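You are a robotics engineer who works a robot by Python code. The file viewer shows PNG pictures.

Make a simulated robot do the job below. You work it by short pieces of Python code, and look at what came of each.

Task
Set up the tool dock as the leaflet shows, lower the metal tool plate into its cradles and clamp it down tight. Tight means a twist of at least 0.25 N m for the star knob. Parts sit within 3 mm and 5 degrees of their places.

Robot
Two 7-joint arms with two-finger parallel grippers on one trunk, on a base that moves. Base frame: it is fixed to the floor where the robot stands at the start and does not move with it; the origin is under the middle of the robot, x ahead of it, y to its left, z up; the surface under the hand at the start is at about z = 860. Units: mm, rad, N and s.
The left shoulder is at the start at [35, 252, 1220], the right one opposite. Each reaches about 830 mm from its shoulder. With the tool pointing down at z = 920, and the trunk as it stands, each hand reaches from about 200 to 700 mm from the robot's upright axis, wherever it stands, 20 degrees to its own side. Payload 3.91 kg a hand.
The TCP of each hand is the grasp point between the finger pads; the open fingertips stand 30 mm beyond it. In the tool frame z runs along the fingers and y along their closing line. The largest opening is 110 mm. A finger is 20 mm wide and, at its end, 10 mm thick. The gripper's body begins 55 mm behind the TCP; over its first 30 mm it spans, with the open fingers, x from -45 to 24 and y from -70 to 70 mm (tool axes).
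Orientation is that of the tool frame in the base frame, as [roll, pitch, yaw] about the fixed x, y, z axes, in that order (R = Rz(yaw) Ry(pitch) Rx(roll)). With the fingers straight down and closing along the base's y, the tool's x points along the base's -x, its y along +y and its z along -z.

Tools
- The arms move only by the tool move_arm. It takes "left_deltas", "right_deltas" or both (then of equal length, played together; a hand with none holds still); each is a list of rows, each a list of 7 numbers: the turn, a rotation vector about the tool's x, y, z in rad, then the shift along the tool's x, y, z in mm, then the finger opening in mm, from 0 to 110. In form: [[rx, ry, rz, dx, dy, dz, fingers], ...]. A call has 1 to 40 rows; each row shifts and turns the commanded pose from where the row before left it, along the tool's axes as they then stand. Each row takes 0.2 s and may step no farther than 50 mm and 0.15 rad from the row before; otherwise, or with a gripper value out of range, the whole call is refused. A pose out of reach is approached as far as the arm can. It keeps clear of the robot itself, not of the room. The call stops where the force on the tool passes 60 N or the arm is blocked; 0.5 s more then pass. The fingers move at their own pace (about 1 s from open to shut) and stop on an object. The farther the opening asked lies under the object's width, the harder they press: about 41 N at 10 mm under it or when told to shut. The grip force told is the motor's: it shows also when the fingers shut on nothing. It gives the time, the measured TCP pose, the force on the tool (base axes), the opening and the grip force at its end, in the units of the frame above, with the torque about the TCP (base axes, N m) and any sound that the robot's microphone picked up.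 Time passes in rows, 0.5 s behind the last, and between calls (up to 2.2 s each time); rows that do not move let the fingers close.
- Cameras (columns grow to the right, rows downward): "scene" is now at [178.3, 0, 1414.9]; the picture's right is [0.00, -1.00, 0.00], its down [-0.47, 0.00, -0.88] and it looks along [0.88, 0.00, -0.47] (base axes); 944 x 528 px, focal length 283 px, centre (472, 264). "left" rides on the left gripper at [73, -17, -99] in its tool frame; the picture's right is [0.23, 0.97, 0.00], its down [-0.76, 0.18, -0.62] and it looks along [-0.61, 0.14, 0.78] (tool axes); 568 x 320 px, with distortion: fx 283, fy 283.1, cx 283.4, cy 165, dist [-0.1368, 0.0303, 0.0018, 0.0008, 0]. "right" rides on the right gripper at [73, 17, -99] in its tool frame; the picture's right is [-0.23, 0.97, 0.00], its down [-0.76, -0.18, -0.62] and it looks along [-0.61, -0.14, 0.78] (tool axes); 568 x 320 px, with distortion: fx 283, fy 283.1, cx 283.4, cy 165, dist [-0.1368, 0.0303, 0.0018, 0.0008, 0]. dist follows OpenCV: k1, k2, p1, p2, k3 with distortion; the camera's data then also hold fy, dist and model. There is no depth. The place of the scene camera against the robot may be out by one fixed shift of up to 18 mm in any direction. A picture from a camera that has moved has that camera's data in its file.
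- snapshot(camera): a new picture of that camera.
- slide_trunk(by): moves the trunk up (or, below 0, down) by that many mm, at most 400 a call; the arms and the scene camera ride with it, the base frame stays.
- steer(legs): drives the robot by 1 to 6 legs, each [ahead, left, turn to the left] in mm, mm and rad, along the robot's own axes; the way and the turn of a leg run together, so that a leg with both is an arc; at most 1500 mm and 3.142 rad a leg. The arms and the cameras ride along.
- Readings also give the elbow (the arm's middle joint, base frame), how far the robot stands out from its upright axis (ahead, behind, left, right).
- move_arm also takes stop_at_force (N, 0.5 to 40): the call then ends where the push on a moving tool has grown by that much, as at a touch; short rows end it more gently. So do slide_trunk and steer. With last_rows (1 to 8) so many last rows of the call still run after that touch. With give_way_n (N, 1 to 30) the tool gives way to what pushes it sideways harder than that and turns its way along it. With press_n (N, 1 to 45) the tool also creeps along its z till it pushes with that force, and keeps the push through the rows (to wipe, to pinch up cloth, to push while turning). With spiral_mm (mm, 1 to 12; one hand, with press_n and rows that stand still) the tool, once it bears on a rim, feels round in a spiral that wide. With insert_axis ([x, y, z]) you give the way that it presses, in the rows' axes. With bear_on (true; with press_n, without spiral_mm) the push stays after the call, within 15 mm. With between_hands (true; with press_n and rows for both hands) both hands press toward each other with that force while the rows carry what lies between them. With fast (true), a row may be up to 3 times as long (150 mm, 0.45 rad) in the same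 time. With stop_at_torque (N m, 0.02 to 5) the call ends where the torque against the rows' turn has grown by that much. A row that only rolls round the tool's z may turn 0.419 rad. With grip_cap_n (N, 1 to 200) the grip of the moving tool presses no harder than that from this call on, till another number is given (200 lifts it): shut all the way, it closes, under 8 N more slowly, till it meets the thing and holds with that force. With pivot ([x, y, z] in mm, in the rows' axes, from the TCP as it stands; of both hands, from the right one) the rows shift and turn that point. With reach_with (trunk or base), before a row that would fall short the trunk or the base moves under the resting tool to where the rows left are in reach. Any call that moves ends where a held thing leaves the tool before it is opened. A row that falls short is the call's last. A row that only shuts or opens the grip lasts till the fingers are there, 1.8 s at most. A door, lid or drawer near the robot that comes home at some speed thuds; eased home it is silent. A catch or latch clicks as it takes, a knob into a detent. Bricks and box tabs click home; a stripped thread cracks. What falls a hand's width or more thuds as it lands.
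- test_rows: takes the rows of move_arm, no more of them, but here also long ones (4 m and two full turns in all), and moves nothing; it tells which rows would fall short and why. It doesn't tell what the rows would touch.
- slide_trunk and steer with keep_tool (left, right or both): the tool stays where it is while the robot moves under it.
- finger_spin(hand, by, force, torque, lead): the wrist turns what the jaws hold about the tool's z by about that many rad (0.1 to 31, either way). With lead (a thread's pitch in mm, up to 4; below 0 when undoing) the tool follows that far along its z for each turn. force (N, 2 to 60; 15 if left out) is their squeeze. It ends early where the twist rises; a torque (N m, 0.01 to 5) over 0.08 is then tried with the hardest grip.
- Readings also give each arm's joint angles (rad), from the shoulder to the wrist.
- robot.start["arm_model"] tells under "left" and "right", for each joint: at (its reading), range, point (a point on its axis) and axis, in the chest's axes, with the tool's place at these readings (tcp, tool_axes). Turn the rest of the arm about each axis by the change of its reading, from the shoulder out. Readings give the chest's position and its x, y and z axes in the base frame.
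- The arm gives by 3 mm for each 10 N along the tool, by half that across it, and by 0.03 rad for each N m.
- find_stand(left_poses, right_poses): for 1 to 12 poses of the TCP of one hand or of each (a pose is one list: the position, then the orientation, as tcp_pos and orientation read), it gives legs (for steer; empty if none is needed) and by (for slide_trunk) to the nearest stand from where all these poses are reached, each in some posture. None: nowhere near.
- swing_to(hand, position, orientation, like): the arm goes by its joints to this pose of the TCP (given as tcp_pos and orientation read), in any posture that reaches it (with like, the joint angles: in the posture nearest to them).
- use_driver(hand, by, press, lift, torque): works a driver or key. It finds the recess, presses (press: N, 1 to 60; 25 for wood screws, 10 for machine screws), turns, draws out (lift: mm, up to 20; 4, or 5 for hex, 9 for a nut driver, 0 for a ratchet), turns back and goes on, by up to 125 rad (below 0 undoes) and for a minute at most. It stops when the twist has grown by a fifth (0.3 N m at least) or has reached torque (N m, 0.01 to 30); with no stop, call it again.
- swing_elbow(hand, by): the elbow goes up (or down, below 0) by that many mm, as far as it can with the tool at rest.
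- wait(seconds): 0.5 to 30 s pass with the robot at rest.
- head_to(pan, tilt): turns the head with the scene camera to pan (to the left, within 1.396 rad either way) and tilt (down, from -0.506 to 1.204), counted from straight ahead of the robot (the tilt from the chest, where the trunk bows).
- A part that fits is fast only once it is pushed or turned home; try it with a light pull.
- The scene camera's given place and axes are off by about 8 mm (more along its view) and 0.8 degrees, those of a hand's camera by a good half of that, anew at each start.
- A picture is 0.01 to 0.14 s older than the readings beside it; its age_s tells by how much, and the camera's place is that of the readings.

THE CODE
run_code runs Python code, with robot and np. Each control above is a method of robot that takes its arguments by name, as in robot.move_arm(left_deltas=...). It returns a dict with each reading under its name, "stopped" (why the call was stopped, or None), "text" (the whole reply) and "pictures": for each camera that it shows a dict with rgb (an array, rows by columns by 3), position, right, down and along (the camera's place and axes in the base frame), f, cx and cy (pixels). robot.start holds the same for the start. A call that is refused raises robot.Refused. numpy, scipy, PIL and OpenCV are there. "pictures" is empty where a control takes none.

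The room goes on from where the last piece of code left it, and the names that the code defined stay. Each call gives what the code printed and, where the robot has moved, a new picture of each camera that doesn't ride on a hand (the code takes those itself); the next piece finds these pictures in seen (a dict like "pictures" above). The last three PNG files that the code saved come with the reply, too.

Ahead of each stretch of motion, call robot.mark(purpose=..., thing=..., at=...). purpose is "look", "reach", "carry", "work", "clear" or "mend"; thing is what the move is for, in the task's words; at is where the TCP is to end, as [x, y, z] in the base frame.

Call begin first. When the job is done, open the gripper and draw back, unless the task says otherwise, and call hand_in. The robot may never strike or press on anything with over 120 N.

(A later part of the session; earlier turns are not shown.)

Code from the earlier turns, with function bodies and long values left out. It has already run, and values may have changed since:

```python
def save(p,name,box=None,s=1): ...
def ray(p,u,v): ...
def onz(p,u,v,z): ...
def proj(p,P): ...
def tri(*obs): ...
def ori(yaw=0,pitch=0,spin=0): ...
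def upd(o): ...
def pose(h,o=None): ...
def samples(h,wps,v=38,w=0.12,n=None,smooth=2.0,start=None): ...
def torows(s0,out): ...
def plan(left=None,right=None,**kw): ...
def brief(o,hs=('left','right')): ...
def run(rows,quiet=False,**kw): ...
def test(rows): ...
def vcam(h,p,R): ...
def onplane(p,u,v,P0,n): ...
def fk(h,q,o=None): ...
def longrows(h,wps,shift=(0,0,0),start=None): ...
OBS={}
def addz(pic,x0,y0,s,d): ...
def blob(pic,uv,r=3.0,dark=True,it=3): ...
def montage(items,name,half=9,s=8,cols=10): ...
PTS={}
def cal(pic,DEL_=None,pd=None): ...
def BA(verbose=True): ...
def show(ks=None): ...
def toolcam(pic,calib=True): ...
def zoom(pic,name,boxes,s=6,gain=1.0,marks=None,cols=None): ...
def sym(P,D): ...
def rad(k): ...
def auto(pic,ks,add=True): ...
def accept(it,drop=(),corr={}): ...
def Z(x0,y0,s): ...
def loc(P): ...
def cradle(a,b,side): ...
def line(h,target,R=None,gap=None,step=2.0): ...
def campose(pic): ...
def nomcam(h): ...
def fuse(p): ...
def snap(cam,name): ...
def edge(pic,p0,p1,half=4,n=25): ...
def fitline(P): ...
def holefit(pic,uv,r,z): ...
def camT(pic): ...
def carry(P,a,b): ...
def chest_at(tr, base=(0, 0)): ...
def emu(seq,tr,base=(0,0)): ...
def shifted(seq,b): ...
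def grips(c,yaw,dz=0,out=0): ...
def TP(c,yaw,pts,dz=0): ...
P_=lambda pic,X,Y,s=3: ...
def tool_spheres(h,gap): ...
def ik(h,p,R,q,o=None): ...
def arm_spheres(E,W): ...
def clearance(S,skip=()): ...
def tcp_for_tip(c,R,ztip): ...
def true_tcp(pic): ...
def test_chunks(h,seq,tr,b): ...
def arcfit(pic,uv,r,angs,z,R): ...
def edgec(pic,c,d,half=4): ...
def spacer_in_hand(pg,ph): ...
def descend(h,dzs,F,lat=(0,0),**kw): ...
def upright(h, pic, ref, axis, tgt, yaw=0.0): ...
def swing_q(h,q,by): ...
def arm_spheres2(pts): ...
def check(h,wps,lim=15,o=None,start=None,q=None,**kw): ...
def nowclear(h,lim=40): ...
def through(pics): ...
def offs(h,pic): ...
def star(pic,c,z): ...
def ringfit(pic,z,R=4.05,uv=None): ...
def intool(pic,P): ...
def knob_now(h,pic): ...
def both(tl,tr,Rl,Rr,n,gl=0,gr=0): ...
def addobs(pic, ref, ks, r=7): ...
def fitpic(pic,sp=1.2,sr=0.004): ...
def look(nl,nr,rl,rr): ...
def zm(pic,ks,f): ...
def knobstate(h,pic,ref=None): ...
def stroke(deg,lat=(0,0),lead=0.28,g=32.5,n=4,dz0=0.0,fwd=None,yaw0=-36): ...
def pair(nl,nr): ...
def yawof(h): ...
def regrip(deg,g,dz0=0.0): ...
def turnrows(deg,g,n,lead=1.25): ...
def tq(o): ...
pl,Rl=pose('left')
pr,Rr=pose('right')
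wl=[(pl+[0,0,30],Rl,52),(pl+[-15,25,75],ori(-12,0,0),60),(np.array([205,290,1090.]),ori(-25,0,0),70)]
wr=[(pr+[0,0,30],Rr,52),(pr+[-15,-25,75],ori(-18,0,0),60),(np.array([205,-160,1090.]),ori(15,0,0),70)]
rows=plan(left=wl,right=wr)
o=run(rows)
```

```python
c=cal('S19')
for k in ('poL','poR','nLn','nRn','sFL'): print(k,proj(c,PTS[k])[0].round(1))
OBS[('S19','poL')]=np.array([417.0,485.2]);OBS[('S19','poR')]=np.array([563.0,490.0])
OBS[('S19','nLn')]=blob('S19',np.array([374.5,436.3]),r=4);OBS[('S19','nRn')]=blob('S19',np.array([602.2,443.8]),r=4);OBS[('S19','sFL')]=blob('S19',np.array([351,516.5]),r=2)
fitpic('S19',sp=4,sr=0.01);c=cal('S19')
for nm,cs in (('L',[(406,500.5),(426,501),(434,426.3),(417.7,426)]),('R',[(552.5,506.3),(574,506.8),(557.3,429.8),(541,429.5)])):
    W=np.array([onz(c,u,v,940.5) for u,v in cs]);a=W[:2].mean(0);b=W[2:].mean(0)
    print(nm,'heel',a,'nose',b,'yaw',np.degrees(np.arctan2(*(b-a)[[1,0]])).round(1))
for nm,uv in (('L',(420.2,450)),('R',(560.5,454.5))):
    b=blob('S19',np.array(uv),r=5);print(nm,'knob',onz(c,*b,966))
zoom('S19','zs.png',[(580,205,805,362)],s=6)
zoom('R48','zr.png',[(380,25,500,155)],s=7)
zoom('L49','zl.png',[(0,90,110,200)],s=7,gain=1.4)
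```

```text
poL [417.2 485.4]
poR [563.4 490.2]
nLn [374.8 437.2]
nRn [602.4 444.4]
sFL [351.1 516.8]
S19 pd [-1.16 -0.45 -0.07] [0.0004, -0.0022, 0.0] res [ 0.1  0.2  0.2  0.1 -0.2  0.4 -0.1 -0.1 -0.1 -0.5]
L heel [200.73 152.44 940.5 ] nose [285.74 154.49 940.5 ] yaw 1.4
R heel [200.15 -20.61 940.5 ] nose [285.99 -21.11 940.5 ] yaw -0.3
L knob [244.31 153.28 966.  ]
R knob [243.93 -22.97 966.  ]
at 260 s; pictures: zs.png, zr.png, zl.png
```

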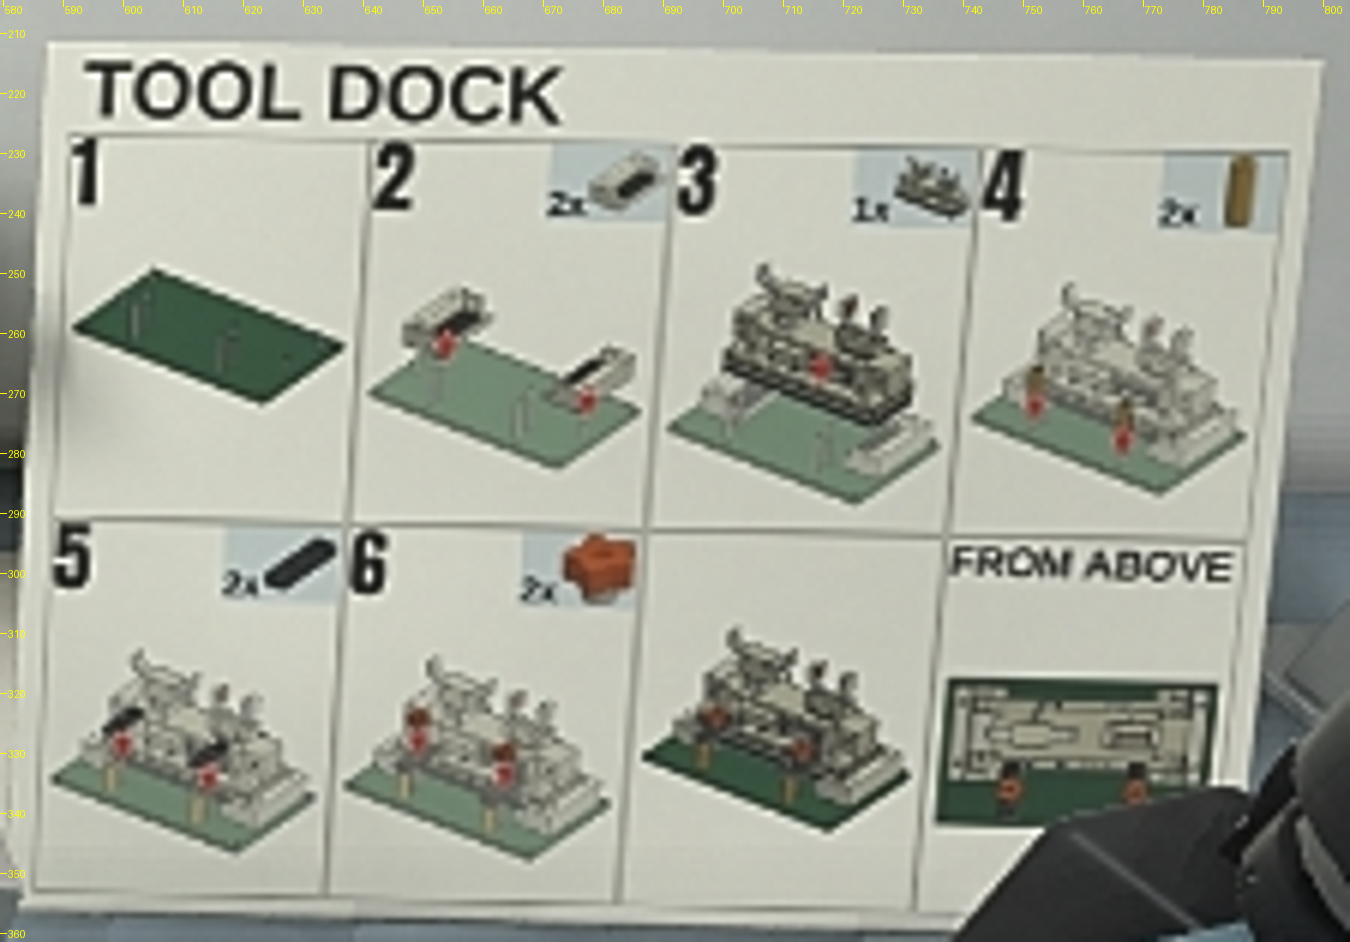

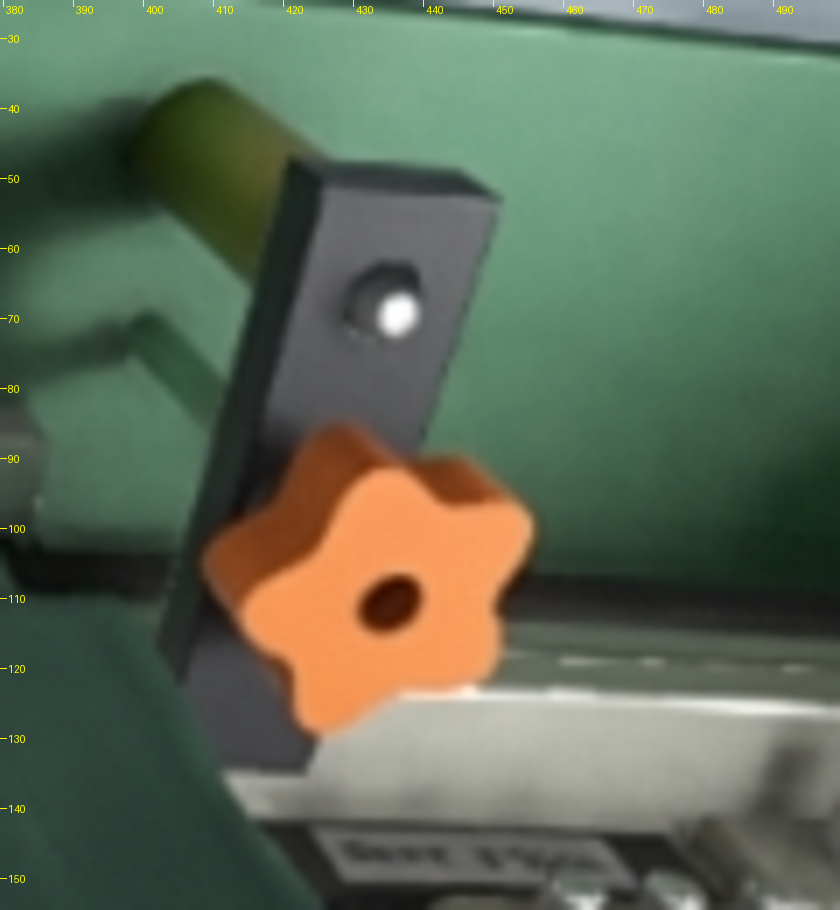

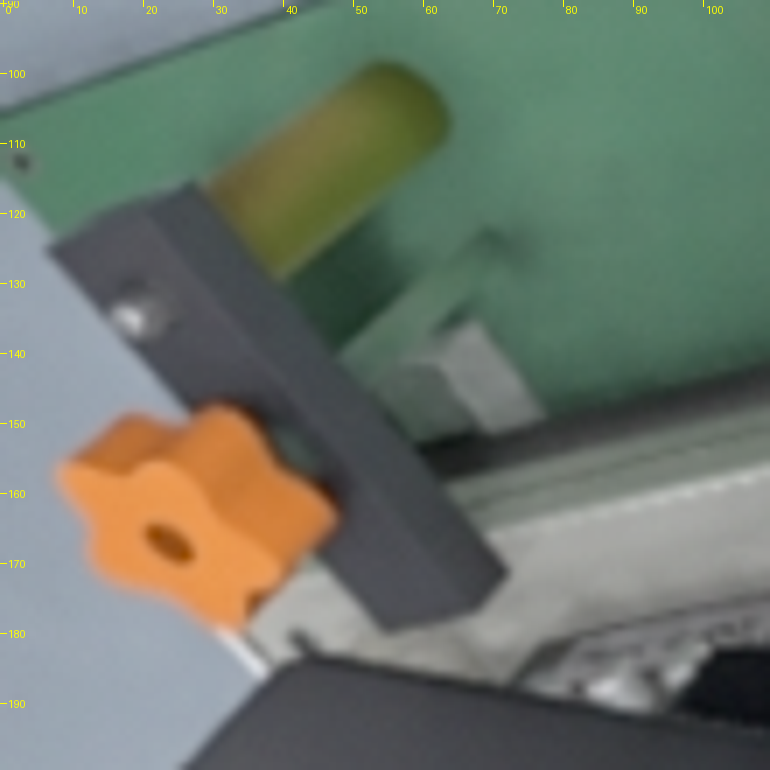

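Request:
hand_in()

```text
Handed in.
```

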